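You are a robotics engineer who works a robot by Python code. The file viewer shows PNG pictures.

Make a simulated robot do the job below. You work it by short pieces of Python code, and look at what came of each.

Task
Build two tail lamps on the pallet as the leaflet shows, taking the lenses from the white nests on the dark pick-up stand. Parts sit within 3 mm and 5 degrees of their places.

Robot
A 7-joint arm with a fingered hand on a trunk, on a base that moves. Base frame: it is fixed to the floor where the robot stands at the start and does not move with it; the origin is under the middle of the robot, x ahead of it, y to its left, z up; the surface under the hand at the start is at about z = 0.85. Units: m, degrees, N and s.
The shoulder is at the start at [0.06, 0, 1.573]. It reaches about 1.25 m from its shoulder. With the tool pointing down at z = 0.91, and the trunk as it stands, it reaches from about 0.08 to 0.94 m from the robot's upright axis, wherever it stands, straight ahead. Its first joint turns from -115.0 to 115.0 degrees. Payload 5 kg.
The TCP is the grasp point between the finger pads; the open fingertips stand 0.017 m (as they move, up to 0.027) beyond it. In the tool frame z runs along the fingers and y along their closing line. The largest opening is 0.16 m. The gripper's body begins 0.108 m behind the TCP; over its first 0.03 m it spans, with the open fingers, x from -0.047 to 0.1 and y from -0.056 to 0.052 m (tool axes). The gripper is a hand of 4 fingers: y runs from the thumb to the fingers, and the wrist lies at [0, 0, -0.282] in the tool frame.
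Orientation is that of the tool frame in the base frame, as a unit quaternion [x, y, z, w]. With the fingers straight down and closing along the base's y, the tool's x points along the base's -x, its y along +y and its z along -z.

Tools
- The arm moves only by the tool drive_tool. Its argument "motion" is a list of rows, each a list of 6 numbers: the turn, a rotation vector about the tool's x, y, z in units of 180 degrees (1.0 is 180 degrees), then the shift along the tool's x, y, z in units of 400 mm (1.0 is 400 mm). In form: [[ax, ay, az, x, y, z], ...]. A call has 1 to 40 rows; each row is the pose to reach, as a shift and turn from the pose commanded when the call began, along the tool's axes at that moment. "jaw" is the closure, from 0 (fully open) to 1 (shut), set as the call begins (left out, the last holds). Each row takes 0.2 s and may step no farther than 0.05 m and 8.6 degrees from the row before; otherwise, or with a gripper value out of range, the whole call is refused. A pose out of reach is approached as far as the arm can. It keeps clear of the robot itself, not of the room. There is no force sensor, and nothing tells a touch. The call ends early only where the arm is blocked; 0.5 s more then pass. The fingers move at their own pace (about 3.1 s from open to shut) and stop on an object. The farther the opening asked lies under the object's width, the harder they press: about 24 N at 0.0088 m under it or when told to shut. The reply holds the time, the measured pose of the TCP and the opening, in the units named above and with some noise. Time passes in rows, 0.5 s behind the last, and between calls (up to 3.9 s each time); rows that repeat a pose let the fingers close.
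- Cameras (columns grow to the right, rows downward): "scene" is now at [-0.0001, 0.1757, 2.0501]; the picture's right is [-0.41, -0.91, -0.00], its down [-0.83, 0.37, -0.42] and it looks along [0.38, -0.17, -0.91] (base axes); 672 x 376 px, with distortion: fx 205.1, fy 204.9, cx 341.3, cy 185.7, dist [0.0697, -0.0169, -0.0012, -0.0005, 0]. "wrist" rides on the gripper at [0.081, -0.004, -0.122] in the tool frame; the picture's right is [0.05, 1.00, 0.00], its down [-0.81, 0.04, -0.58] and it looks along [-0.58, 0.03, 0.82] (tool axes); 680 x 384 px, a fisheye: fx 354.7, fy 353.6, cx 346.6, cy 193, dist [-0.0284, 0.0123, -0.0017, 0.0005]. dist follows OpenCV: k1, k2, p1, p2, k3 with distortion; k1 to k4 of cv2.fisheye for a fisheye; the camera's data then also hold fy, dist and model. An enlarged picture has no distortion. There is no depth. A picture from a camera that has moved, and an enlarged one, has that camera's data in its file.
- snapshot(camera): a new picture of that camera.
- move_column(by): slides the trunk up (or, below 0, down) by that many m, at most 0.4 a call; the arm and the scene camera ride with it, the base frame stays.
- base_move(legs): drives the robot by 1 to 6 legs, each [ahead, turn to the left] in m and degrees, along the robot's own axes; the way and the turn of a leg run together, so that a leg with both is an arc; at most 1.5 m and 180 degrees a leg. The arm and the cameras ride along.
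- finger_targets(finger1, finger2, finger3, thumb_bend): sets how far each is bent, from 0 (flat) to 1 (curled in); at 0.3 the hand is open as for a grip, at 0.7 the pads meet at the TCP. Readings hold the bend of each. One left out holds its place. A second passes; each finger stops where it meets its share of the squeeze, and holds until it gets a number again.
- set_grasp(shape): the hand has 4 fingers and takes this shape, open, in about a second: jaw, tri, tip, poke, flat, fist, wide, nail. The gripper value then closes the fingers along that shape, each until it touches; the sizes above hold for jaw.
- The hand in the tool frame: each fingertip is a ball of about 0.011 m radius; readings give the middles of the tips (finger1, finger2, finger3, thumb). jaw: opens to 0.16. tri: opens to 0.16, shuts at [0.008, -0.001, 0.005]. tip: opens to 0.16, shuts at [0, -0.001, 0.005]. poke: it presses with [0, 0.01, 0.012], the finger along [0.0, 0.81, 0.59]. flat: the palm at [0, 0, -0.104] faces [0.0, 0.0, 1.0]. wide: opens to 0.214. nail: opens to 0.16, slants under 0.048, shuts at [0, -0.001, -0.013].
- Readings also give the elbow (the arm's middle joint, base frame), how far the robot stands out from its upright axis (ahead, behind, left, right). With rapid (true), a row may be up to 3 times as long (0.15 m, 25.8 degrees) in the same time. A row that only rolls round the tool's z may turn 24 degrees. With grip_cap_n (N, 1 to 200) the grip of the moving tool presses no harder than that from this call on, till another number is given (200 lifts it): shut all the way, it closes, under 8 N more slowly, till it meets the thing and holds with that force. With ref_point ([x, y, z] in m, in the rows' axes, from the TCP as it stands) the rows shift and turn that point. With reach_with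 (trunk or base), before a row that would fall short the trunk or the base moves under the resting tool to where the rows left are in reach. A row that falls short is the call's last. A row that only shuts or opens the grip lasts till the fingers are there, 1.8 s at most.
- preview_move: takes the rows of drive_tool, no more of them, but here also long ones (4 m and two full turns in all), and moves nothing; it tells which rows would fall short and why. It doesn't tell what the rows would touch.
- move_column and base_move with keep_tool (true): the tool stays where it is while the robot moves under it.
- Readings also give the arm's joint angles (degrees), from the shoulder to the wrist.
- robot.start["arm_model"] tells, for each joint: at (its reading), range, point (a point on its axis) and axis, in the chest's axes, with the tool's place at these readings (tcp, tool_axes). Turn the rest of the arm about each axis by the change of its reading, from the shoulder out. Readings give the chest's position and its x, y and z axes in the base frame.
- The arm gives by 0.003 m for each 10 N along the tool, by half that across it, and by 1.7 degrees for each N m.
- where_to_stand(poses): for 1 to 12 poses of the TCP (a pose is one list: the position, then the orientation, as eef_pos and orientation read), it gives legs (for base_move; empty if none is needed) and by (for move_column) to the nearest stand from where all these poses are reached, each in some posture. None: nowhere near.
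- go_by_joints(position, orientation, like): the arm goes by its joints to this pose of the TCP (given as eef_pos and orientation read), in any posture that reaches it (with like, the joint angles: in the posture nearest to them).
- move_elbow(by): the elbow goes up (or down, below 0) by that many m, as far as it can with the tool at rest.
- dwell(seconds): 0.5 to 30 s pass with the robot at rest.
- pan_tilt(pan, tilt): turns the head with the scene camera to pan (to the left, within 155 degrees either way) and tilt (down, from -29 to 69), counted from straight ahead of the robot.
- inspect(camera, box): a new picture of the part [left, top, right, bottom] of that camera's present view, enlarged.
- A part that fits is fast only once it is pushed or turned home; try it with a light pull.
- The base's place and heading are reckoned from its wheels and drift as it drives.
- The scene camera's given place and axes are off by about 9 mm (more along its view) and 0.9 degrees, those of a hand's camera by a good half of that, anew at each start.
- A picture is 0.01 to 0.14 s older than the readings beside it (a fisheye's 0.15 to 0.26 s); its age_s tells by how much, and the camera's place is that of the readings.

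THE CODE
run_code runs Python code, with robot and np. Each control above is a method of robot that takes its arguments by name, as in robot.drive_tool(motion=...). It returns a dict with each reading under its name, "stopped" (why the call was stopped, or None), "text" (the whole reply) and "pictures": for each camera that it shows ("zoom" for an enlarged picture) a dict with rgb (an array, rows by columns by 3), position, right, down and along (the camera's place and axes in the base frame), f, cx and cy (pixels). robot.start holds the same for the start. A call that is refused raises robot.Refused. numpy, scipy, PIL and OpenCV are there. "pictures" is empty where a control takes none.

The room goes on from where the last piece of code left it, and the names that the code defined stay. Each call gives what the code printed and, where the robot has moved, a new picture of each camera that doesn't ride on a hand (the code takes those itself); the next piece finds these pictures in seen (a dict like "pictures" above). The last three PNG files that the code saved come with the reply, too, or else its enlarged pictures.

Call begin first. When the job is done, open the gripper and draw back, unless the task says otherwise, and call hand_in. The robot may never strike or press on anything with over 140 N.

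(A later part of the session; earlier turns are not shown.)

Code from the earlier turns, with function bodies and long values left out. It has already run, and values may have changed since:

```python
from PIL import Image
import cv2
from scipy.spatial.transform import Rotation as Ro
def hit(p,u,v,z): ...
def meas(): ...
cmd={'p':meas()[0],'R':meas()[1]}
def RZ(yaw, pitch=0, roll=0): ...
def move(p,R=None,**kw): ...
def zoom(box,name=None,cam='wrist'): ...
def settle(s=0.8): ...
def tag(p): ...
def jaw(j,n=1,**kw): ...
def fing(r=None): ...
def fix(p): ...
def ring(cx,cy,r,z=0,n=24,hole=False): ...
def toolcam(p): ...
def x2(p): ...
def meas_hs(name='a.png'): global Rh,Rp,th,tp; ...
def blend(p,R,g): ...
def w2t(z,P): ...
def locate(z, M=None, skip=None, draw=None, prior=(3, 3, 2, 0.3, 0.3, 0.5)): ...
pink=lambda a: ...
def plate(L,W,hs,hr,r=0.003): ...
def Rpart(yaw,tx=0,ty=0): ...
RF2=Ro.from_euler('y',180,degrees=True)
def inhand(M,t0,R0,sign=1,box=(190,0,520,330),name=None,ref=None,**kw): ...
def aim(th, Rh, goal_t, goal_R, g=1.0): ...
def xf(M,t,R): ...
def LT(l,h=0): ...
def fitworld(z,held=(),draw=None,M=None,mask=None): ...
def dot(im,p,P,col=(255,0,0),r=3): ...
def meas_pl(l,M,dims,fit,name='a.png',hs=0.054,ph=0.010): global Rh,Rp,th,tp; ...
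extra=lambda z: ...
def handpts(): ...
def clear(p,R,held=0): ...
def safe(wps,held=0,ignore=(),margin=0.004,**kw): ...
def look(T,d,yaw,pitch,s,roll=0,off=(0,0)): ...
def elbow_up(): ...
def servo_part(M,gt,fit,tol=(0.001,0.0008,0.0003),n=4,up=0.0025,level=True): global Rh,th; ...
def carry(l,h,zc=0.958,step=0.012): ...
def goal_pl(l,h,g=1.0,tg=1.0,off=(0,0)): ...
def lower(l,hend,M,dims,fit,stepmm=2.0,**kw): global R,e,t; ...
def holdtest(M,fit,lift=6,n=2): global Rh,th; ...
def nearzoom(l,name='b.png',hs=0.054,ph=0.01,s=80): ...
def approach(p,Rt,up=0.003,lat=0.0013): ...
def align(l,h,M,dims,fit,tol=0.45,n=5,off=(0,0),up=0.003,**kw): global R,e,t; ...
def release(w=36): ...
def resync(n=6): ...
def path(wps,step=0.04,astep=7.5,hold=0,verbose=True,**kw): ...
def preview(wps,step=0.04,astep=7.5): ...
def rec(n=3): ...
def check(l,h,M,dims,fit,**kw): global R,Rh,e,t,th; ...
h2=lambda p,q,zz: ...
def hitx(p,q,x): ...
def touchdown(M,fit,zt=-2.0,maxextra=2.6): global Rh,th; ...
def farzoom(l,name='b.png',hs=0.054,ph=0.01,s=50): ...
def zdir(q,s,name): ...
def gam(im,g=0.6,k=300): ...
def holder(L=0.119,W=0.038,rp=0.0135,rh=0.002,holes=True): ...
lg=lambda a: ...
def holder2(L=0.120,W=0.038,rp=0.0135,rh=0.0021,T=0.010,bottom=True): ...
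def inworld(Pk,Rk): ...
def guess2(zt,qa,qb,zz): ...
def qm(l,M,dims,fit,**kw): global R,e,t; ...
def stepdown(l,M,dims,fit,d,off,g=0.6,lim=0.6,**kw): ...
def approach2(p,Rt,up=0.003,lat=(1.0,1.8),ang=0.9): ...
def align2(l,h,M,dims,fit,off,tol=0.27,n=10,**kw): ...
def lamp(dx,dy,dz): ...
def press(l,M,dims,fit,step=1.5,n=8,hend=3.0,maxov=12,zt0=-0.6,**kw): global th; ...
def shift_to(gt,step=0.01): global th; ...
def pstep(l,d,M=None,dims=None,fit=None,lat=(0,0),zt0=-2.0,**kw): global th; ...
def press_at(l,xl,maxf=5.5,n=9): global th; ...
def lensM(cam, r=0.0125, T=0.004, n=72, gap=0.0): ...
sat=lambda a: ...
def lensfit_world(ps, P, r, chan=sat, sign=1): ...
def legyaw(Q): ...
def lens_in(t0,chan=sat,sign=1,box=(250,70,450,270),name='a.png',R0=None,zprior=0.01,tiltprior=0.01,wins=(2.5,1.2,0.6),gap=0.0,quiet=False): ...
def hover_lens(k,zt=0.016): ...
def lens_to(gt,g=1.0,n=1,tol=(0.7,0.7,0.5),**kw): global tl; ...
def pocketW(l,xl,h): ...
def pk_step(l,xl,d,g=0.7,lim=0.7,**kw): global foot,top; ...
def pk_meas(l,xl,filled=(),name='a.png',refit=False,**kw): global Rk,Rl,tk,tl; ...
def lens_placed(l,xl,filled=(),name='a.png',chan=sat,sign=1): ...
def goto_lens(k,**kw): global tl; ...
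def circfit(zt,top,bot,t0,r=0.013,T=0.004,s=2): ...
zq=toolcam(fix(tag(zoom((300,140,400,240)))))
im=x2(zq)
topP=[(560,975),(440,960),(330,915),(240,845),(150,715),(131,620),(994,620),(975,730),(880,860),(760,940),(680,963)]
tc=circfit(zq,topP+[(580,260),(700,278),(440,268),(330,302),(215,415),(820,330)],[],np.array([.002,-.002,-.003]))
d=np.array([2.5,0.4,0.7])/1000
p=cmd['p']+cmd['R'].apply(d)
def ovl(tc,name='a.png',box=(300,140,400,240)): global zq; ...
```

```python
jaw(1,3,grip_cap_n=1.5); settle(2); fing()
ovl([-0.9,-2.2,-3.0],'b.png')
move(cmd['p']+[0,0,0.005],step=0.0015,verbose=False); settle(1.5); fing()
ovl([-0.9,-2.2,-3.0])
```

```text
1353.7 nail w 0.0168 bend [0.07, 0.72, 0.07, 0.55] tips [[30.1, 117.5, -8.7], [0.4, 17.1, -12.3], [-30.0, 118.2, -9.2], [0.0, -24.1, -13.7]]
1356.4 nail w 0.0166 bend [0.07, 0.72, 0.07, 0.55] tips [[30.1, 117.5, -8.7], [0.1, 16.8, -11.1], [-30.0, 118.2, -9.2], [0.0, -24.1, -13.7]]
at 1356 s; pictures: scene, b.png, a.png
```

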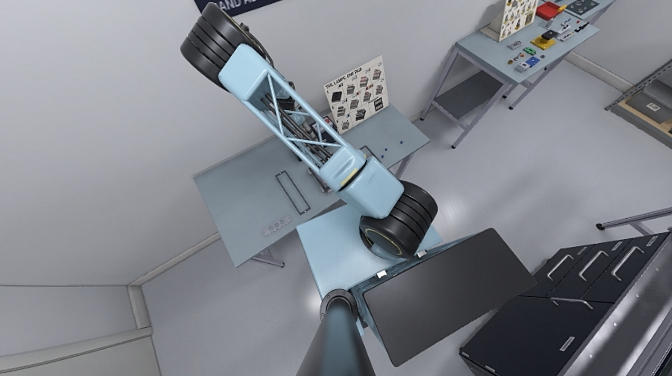

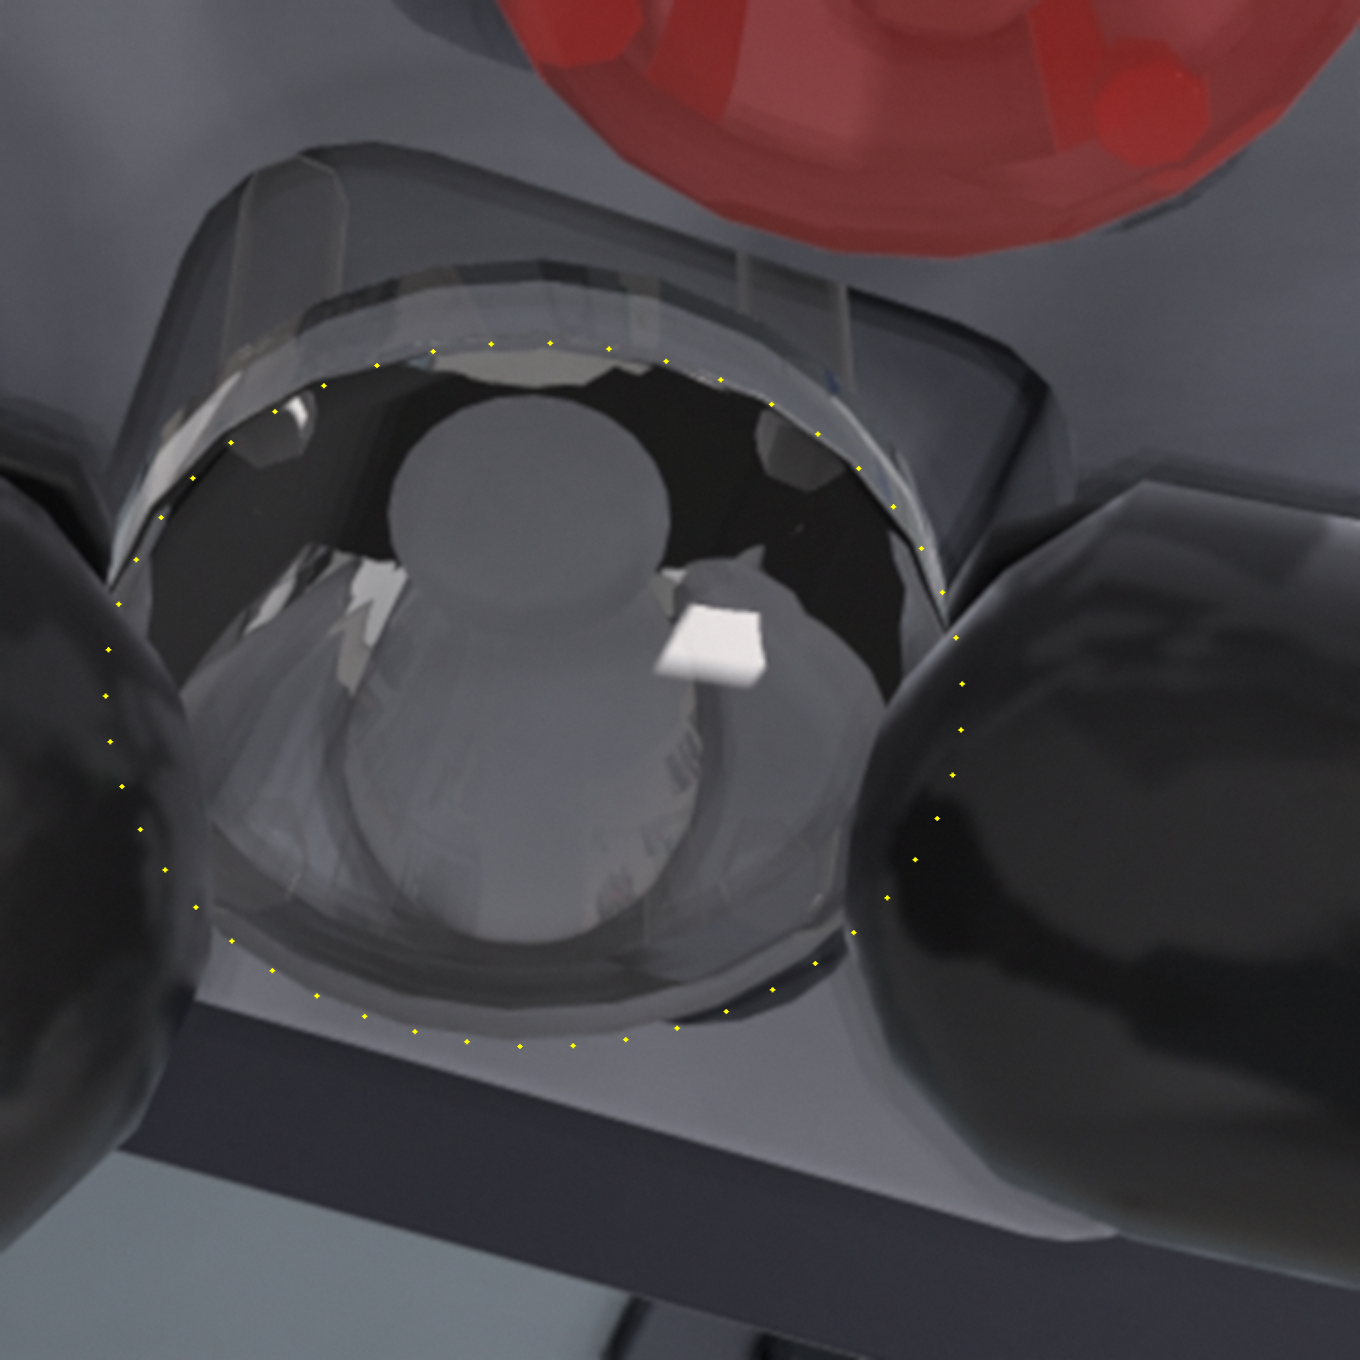

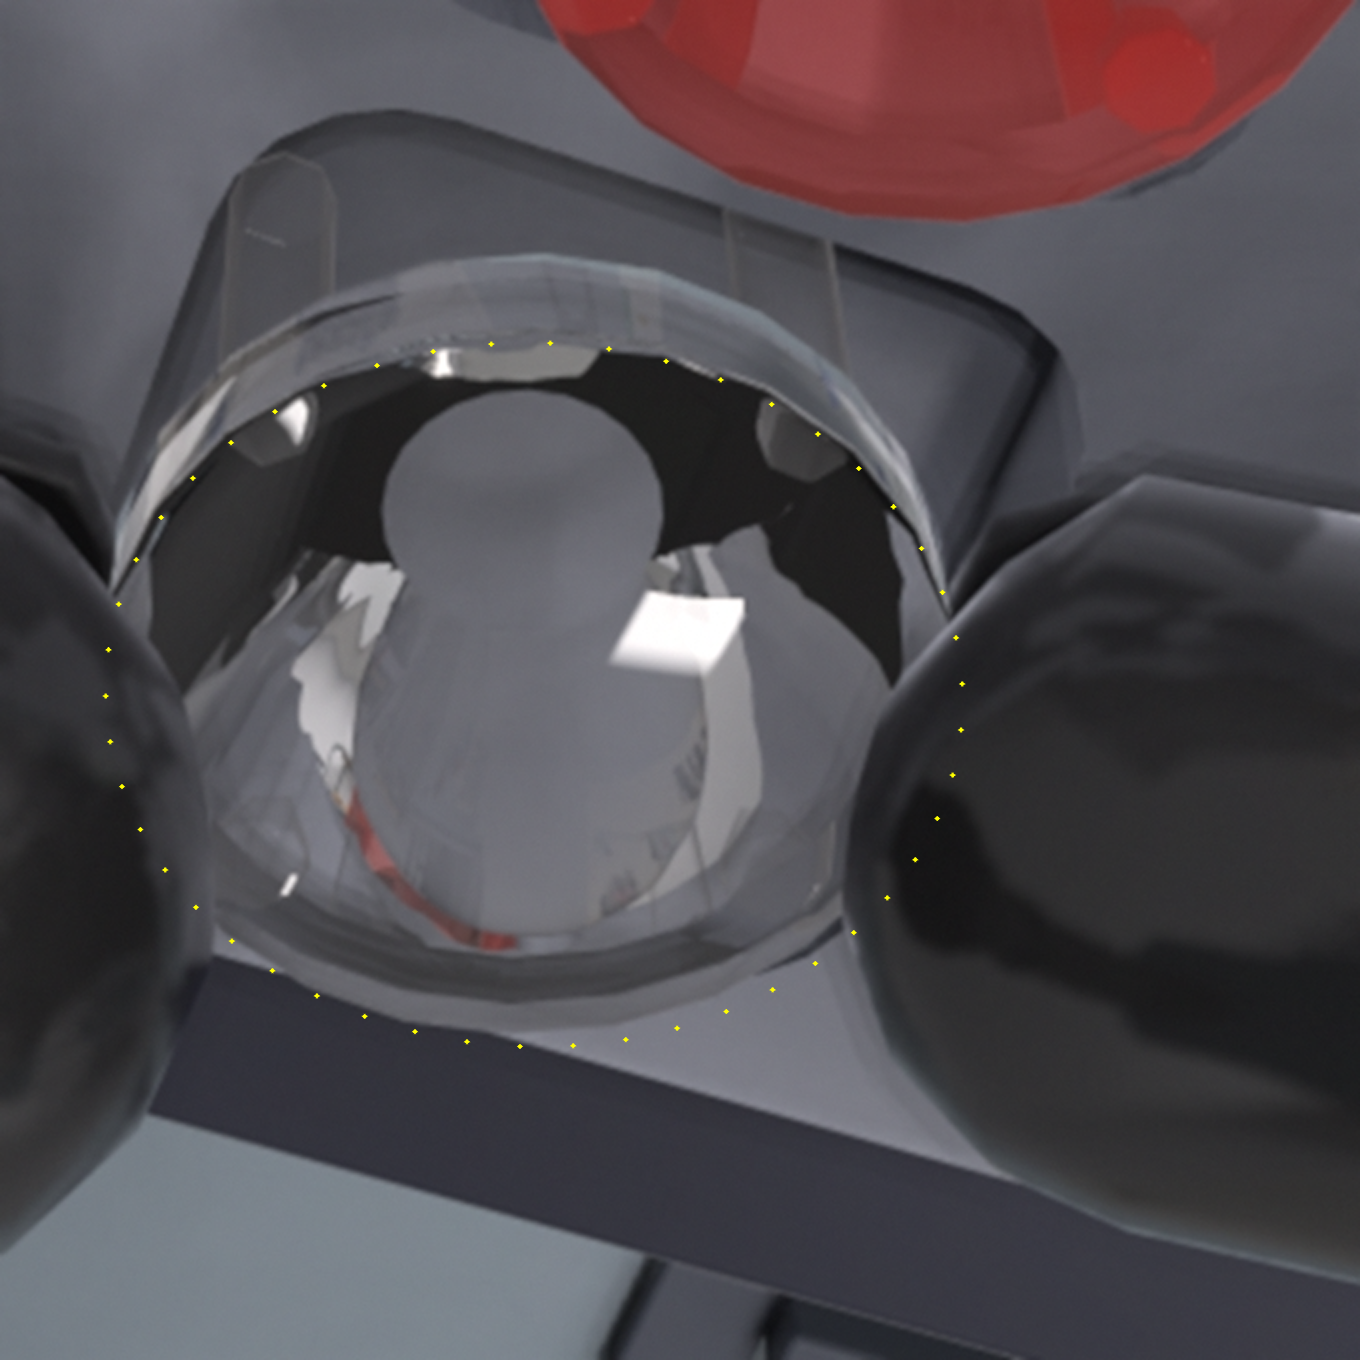

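```python
b=cmd['p'].copy()
move(b+[0,0,0.008],step=0.002,verbose=False); settle(1.5); fing(); ovl([-1.1,-2.4,-2.2],'b.png')
move(b+[0,0,0.026],step=0.004,verbose=False); settle(2); fing(); ovl([-1.1,-2.4,-2.2])
```

```text
1359.0 nail w 0.0166 bend [0.07, 0.72, 0.07, 0.55] tips [[30.1, 117.5, -8.7], [0.1, 16.8, -11.1], [-30.0, 118.2, -9.2], [0.0, -24.1, -13.7]]
1362.6 nail w 0.0166 bend [0.07, 0.72, 0.07, 0.55] tips [[30.1, 117.5, -8.7], [0.1, 16.8, -11.1], [-30.0, 118.2, -9.2], [0.0, -24.1, -13.7]]
at 1363 s; pictures: scene, b.png, a.png
```

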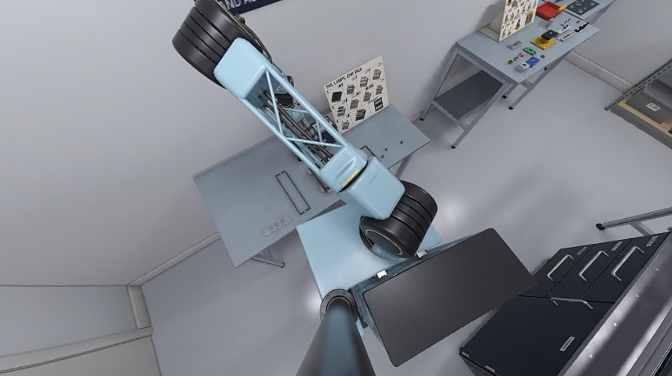

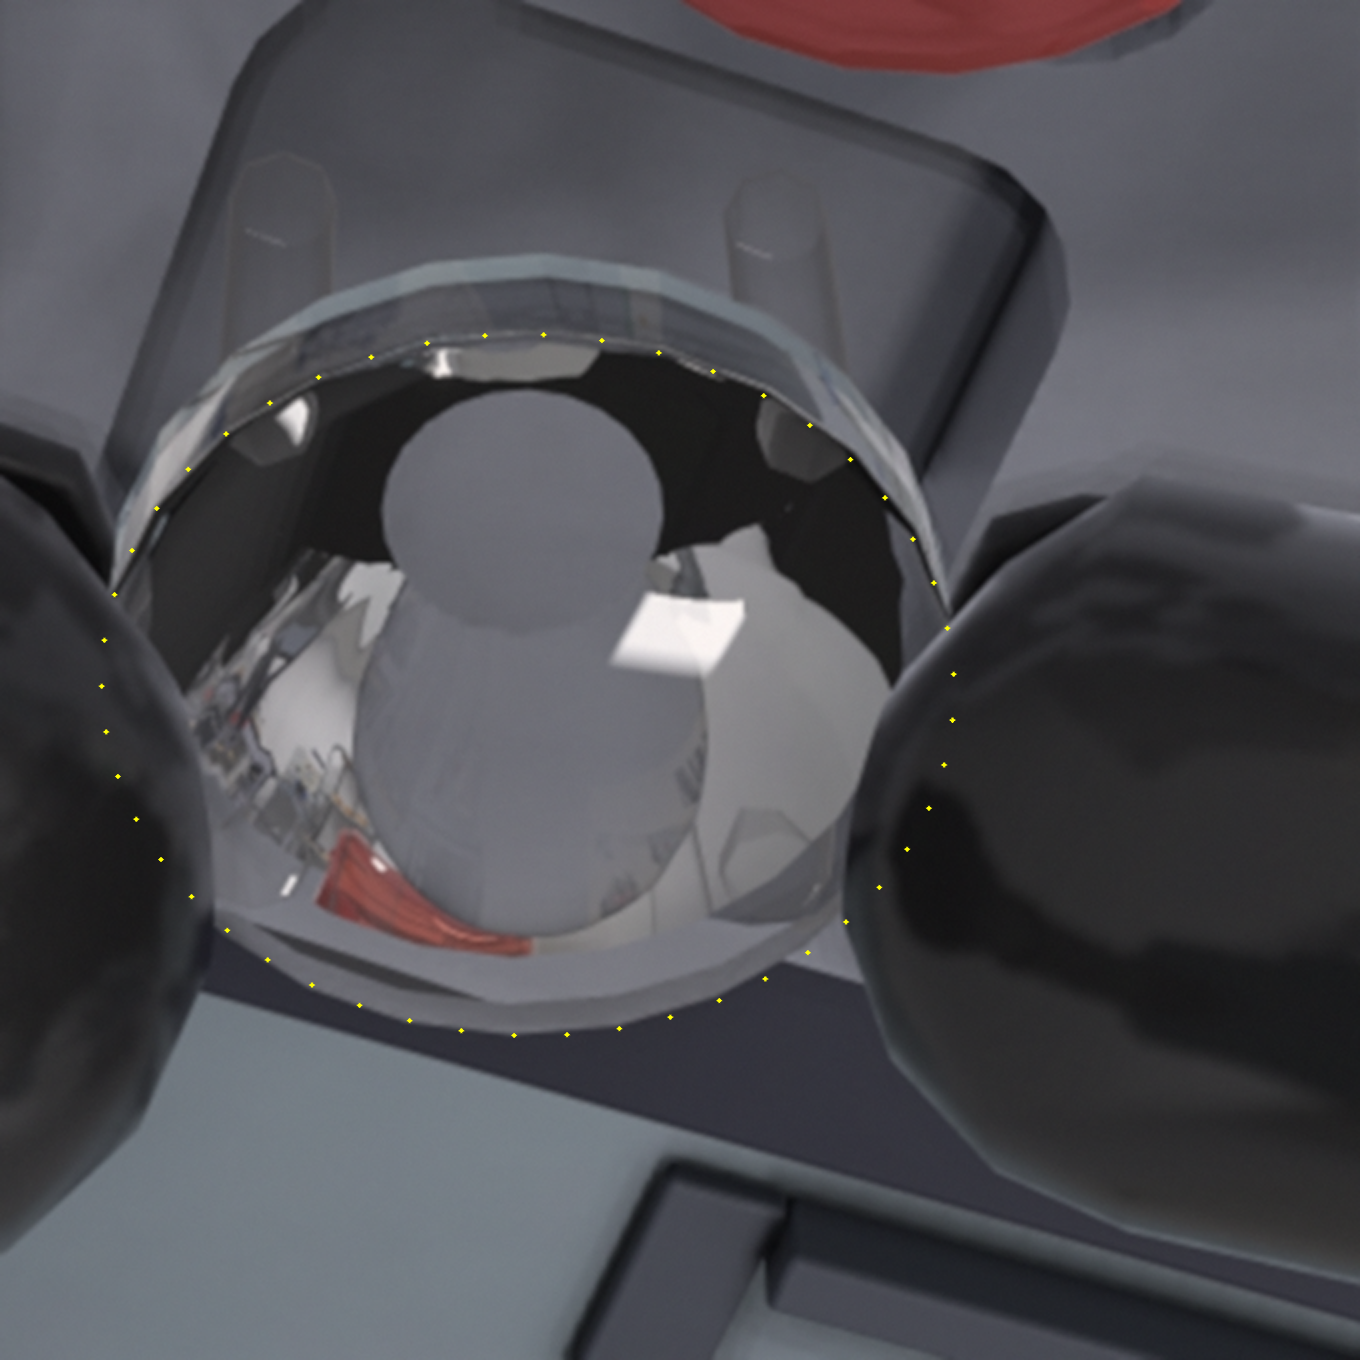

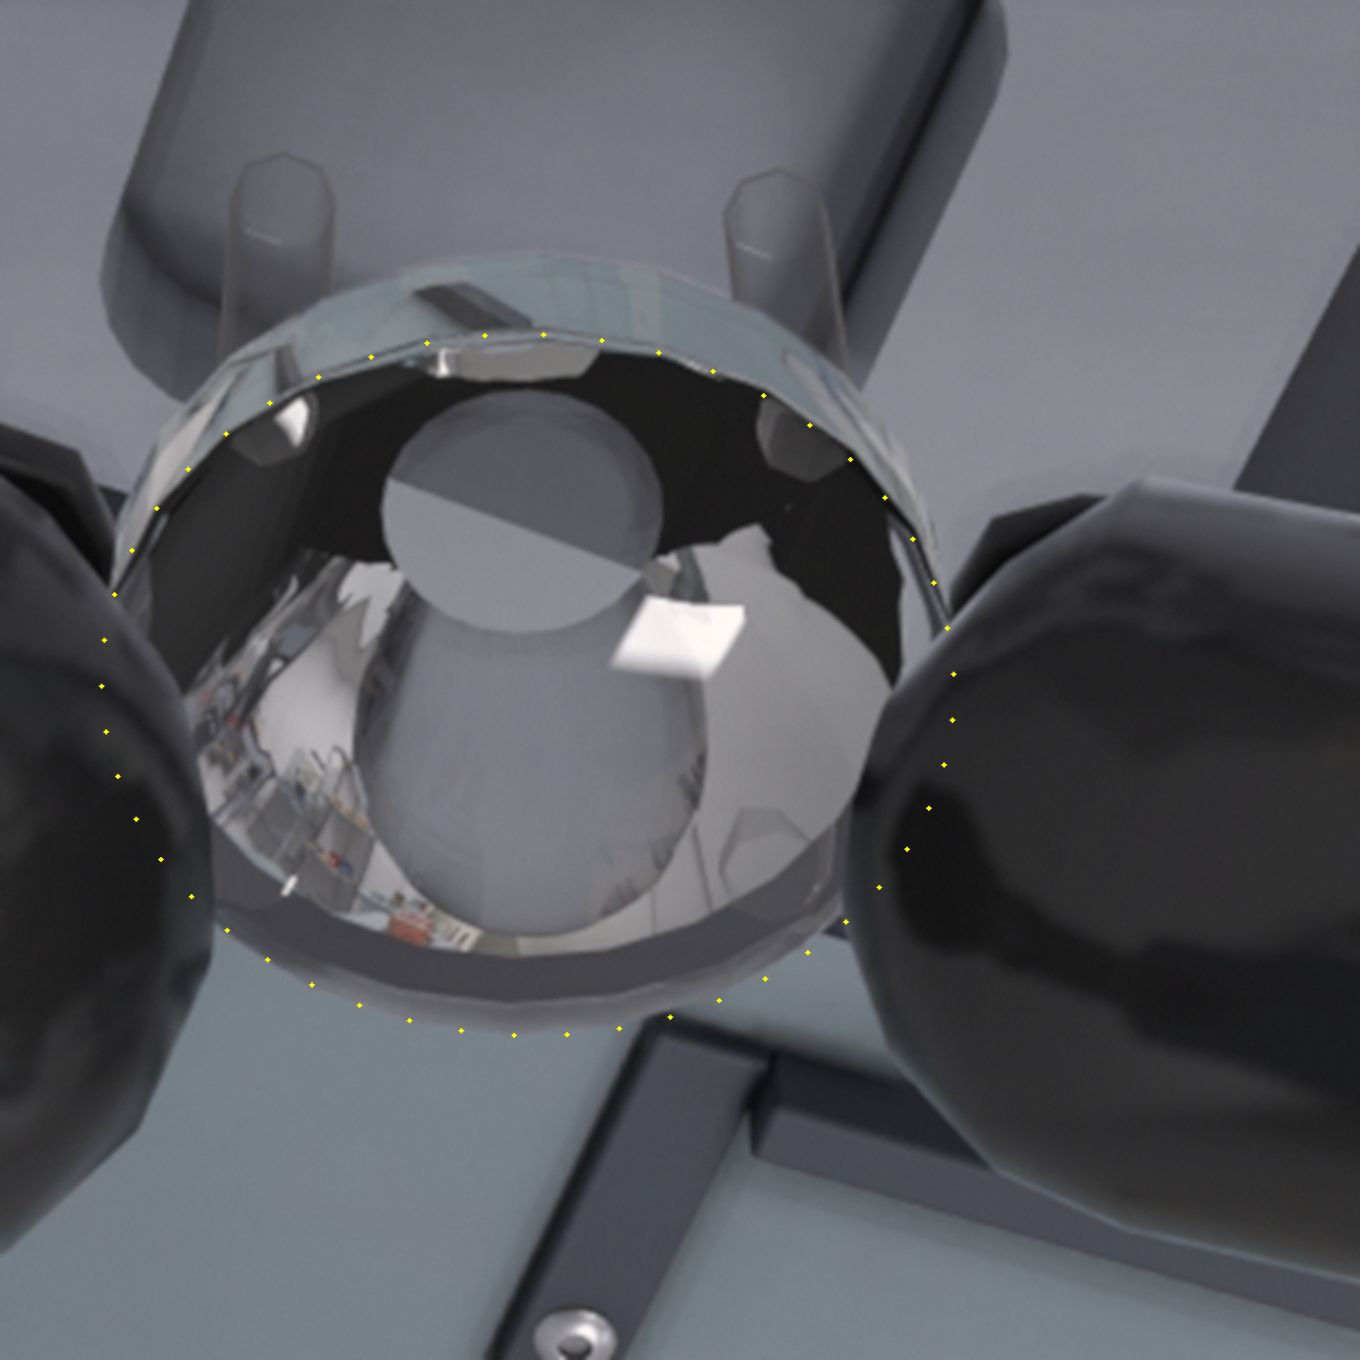

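```python
tl=np.array([-1.15,-2.35,-2.1])/1000
def feet(zq,a,b,tl,s=2):
    F=np.array([hit(zq,(u+.5)/s-.5,(v+.5)/s-.5,tl[2]+0.0155) for u,v in(a,b)])
    d=F[1]-F[0]; yaw=np.degrees(np.arctan2(-d[0],d[1])); L=np.linalg.norm(d)
    c=F.mean(0)-np.array([d[1],-d[0],0])/L*0.00775
    print('feet',(F*1000).round(2).tolist(),'spacing %.1f yaw %.1f centre'%(L*1000,yaw),(c*1000).round(2))
    ax=c-tl; ax/=np.linalg.norm(ax); rv=np.cross([0,0,1.],ax); print('tilt',np.degrees(rv).round(1))
    return Ro.from_rotvec(rv)*RF2,yaw
Rl,yw=feet(zq,(283,197),(776,213),tl)
def carry_lens(l,xl,h=40,dyaw=0):
    Rt=RZ(100.55+dyaw); p=pocketW(l,xl,h)-Rt.apply(tl)+lamp(-3,0.5,1)
    move([cmd['p'][0],cmd['p'][1],1.035],step=0.004,verbose=False)
    safe([([p[0]+0.04,p[1],1.035],Rt),([p[0],p[1],1.0],Rt)],step=0.012,astep=2); fing()
    move(p,step=0.008,verbose=False); settle(0.8); fing()
carry_lens('near',0)
ovl(tl*1000,'b.png')
top,foot=pk_meas('near',0,filled=(32,))
```

```text
feet [[7.47, -10.87, 13.4], [7.65, 5.0, 13.4]] spacing 15.9 yaw -0.6 centre [-0.19 -2.85 13.4 ]
tilt [ 1.8  3.5 -0. ]
1369.1 nail w 0.0164 bend [0.07, 0.72, 0.07, 0.55] tips [[30.1, 117.5, -8.7], [0.1, 16.8, -11.1], [-30.0, 118.2, -9.2], [0.0, -24.1, -13.7]]
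1371.8 nail w 0.0164 bend [0.07, 0.72, 0.07, 0.55] tips [[30.1, 117.5, -8.7], [0.1, 16.8, -11.1], [-30.0, 118.2, -9.2], [0.0, -24.1, -13.7]]
top [ 0.77 -1.11 39.34] foot [-0.21 -1.66 23.38] | tool [-1.15 -2.35 -2.1 ] [1.8 3.5 0. ] yaw -0.2 66 58 0.057 cmd h 38.9 [[16.8, -11.1], [-24.1, -13.7]]
at 1372 s; pictures: scene, b.png, a.png
```

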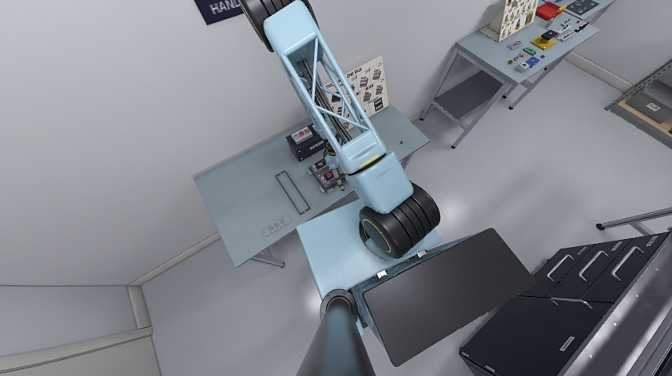

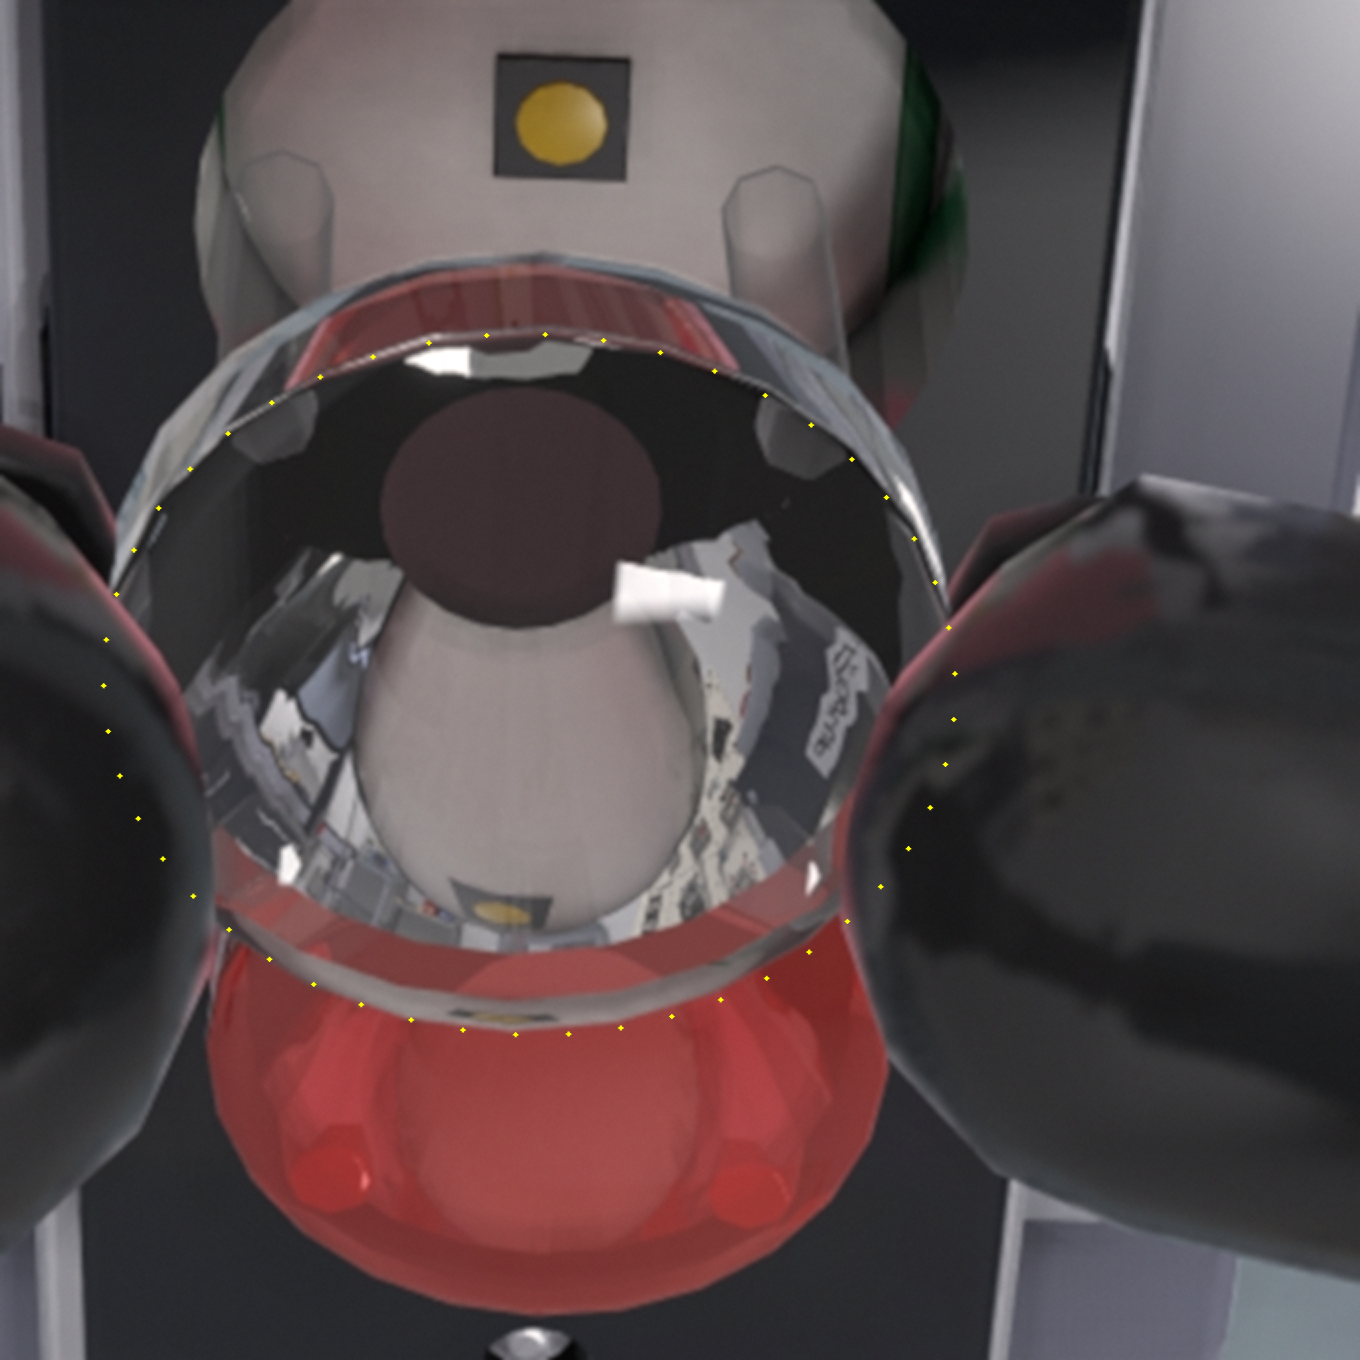

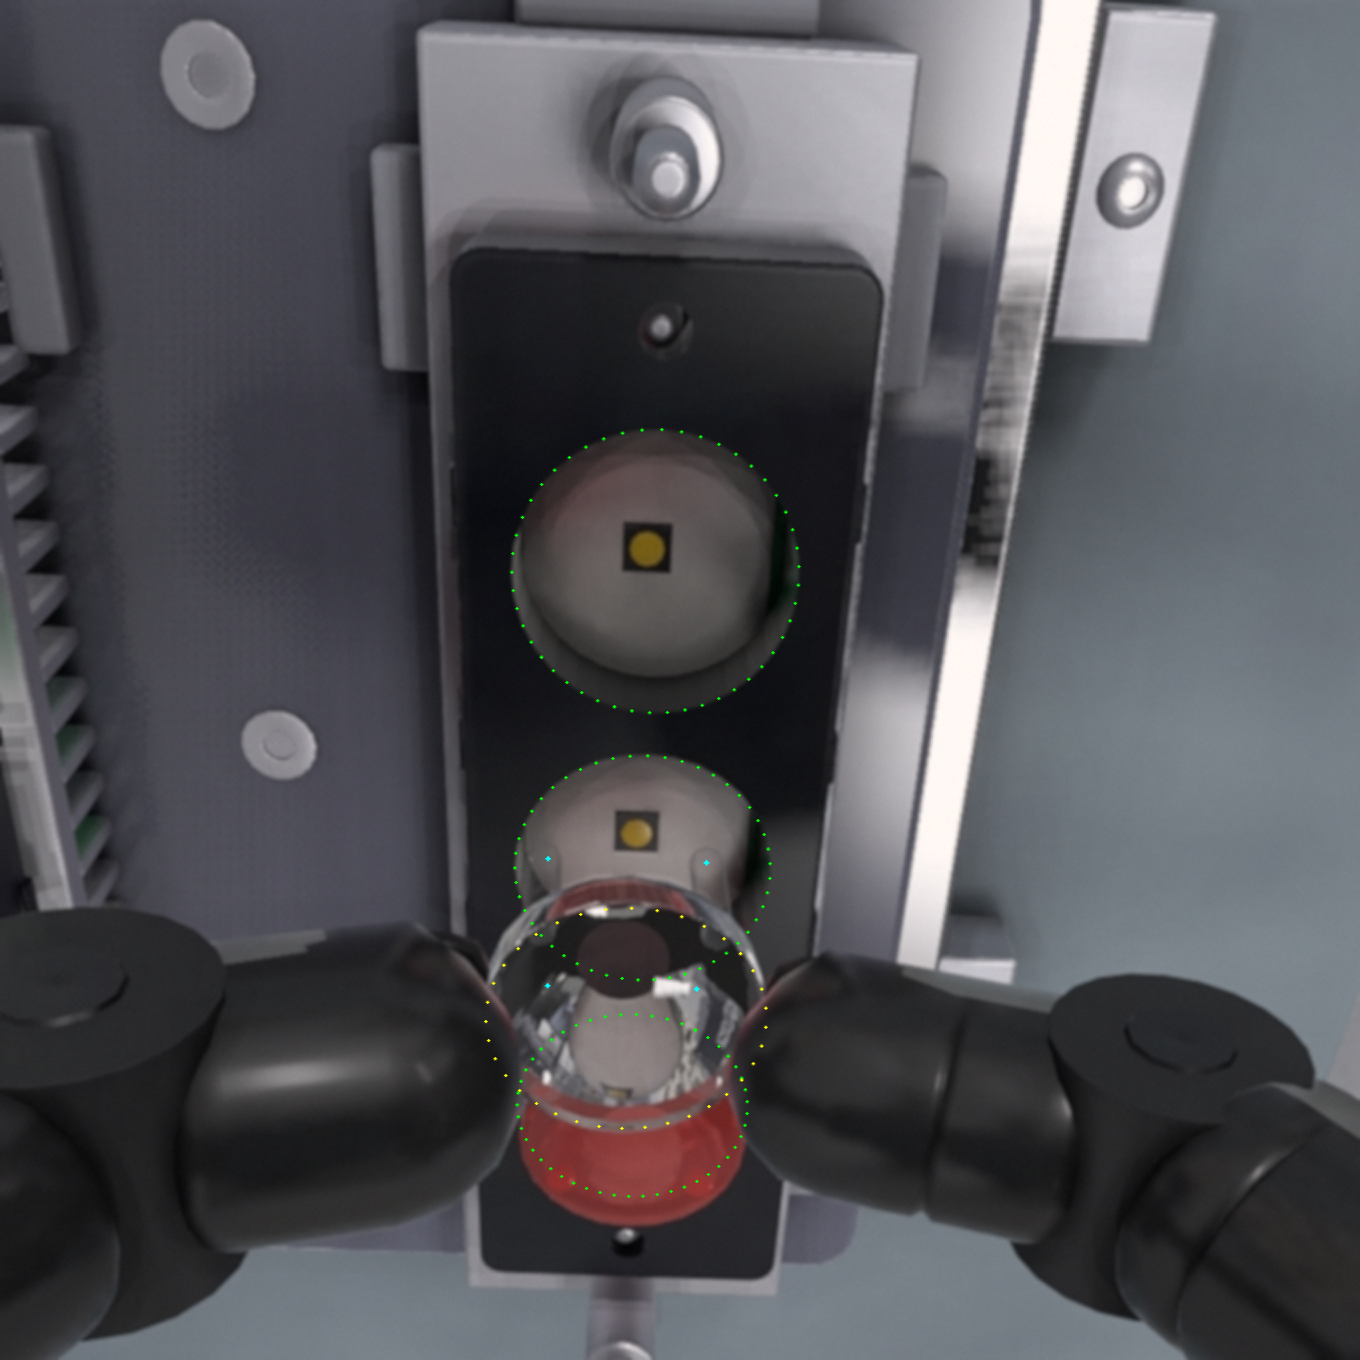

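```python
Rl=Ro.from_rotvec(np.radians([1.8,2.5,0]))*RF2
top,foot=pk_meas('near',0,filled=(32,),name=None)
pk_step('near',0,5,g=0.9,lim=2,filled=(32,),name=None)
pk_step('near',0,3.5,filled=(32,),name=None)
if np.linalg.norm(foot[:2])<0.9:
    pk_step('near',0,3.5,filled=(32,),name=None)
    pk_step('near',0,3.5,filled=(32,))
```

```text
top [ 0.78 -1.11 39.32] foot [ 0.09 -1.64 23.35] | tool [-1.15 -2.35 -2.1 ] [1.8 2.5 0. ] yaw -0.1 66 59 0.055 cmd h 38.9 [[16.8, -11.1], [-24.1, -13.7]]
top [ 0.03 -0.66 33.62] foot [-0.66 -1.16 17.64] | tool [-1.15 -2.35 -2.1 ] [1.8 2.5 0. ] yaw -0.3 66 62 0.081 cmd h 33.9 [[16.8, -11.1], [-24.1, -13.7]]
top [ 0.47  1.21 30.23] foot [-0.22  0.7  14.25] | tool [-1.15 -2.35 -2.1 ] [1.8 2.5 0. ] yaw -0.2 68 62 0.066 cmd h 30.4 [[16.8, -11.1], [-24.1, -13.7]]
top [ 0.6   1.17 26.24] foot [-0.07  0.65 10.26] | tool [-1.15 -2.35 -2.1 ] [1.8 2.5 0. ] yaw -0.1 56 55 0.048 cmd h 26.9 [[16.8, -11.1], [-24.1, -13.7]]
top [ 0.92  0.19 22.69] foot [ 0.22 -0.33  6.72] | tool [-1.15 -2.35 -2.1 ] [1.8 2.5 0. ] yaw -0.3 52 50 0.04 cmd h 23.4 [[16.8, -11.1], [-24.1, -13.7]]
at 1377 s; pictures: scene, a.png
```

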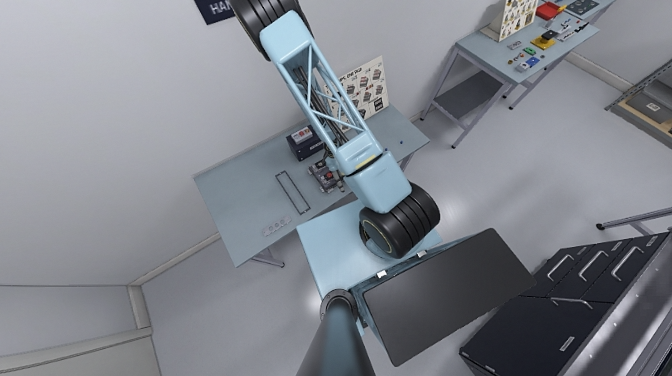

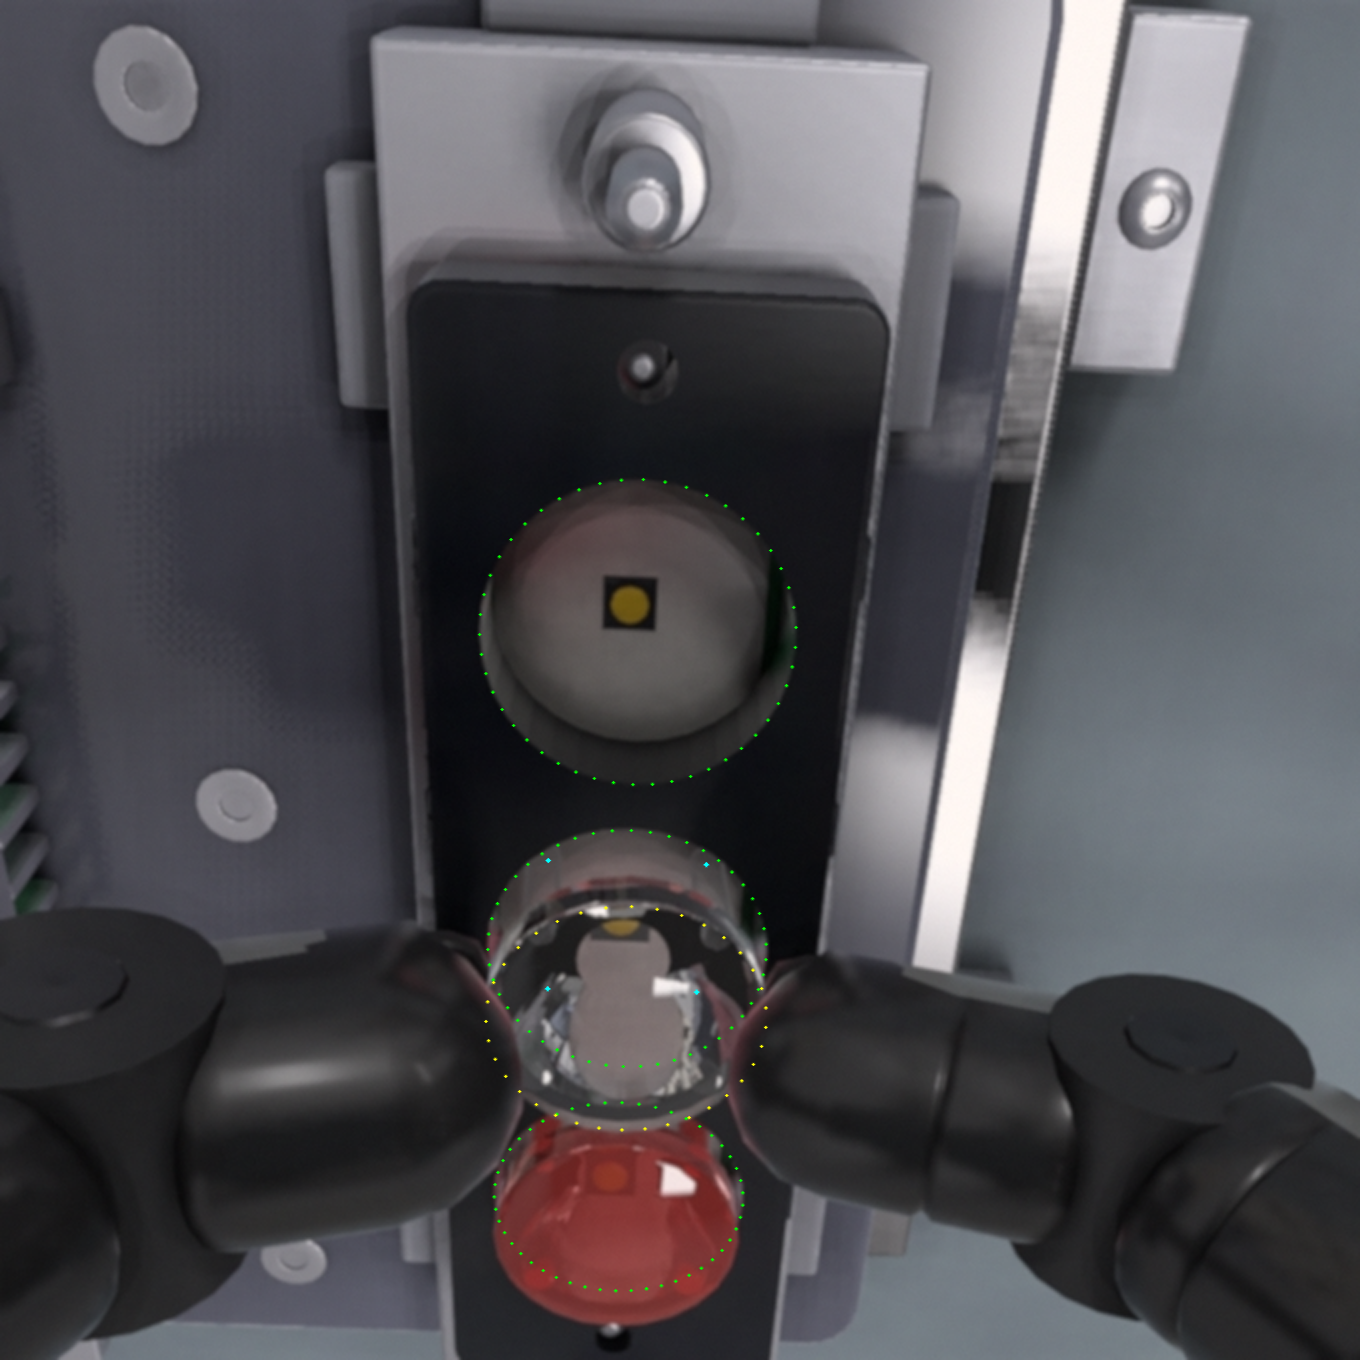

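```python
pk_step('near',0,2.6,filled=(32,),name=None)
pk_step('near',0,max(1.3,top[2]-18.3),filled=(32,),name=None)
def lens_release():
    jaw(1-34/160,2,grip_cap_n=1.5); settle(0.6); fing()
    move(cmd['p']+[0,0,0.006],step=0.003,verbose=False); move(cmd['p']+[0,0,0.012],step=0.006,verbose=False); settle(0.6)
lens_release()
lens_placed('near',0,filled=(0,32),chan=None,sign=0)
```

```text
top [ 0.08  0.58 20.69] foot [-0.58  0.08  4.72] | tool [-1.15 -2.35 -2.1 ] [1.8 2.5 0. ] yaw -0.4 55 53 0.046 cmd h 20.8 [[16.8, -11.1], [-24.1, -13.7]]
top [ 0.12  0.47 18.66] foot [-0.55 -0.03  2.68] | tool [-1.15 -2.35 -2.1 ] [1.8 2.5 0. ] yaw -0.4 57 52 0.053 cmd h 18.4 [[16.8, -11.1], [-24.1, -13.7]]
1381.2 nail w 0.0333 bend [0.02, 0.66, 0.04, 0.51] tips [[29.9, 124.0, -14.5], [-0.9, 26.8, -11.5], [-30.0, 119.7, -10.9], [-0.3, -29.0, -14.4]]
lens in pocket [ 1.28  0.46 15.94]
at 1384 s; pictures: scene, a.png
```

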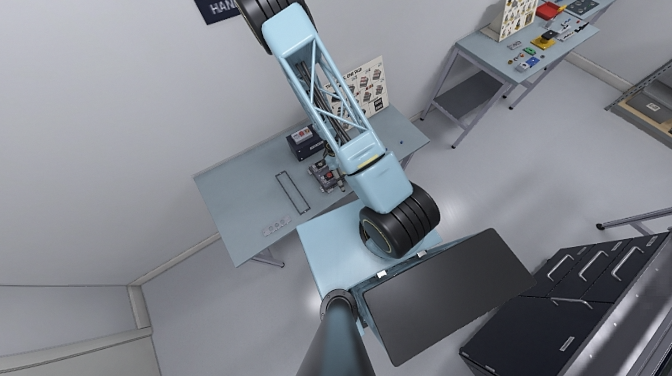

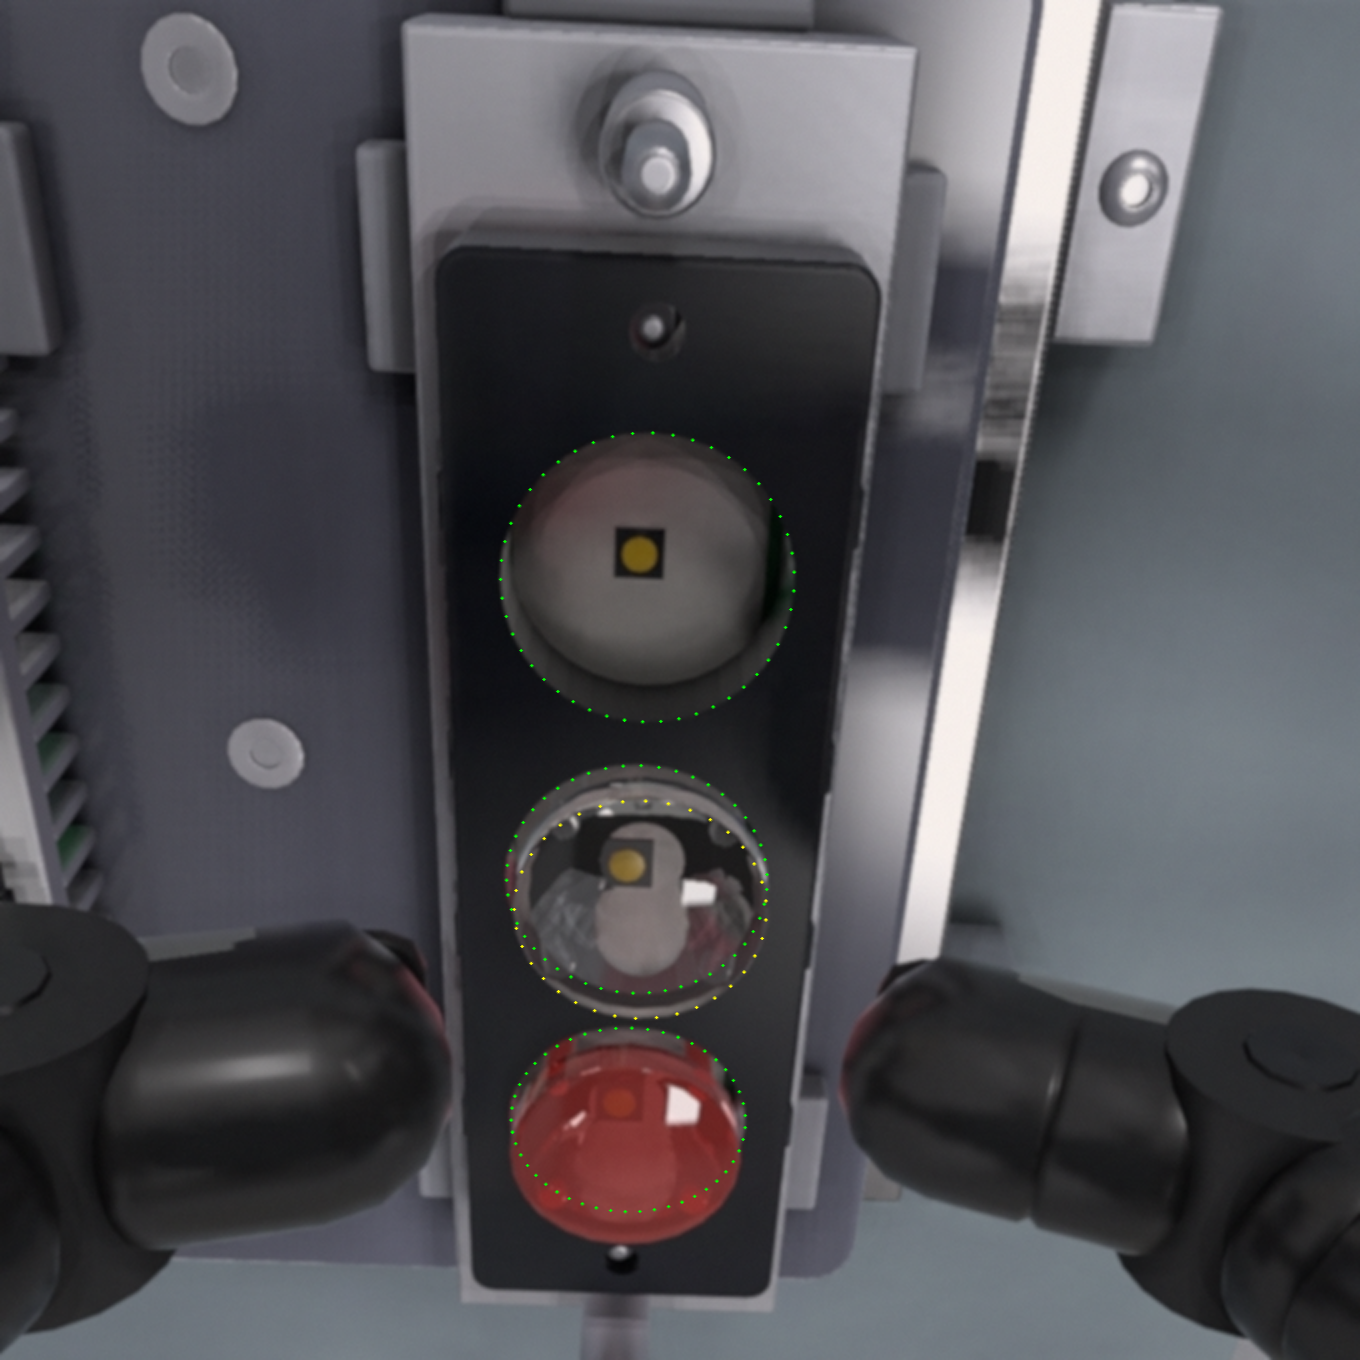

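```python
def warm(rgb):
    f=cv2.GaussianBlur(rgb.astype(np.float32),(0,0),0.7); d=f[...,0]-f[...,2]
    return np.clip(d,-6,10)*4
goto_lens('redL',chan=warm,sign=1,zprior=4)
```

```text
1389.7 nail w 0.0332 bend [0.02, 0.66, 0.01, 0.51] tips [[29.9, 124.0, -14.1], [-0.9, 26.8, -11.5], [-30.4, 124.7, -15.7], [-0.3, -29.0, -14.4]]
[-28.3, 62.8, -32.6, 94.6, -129.4, -38.3, -51.0]
lens in tool [ 1.84 -1.34 13.44] [-0. -0. -0.] {'n': 66, 'inl': 63, 'med': 0.034, 'bias': np.float64(-0.0)}
prior [-0.  -1.3 16. ]
at 1390 s; pictures: scene, a.png
```

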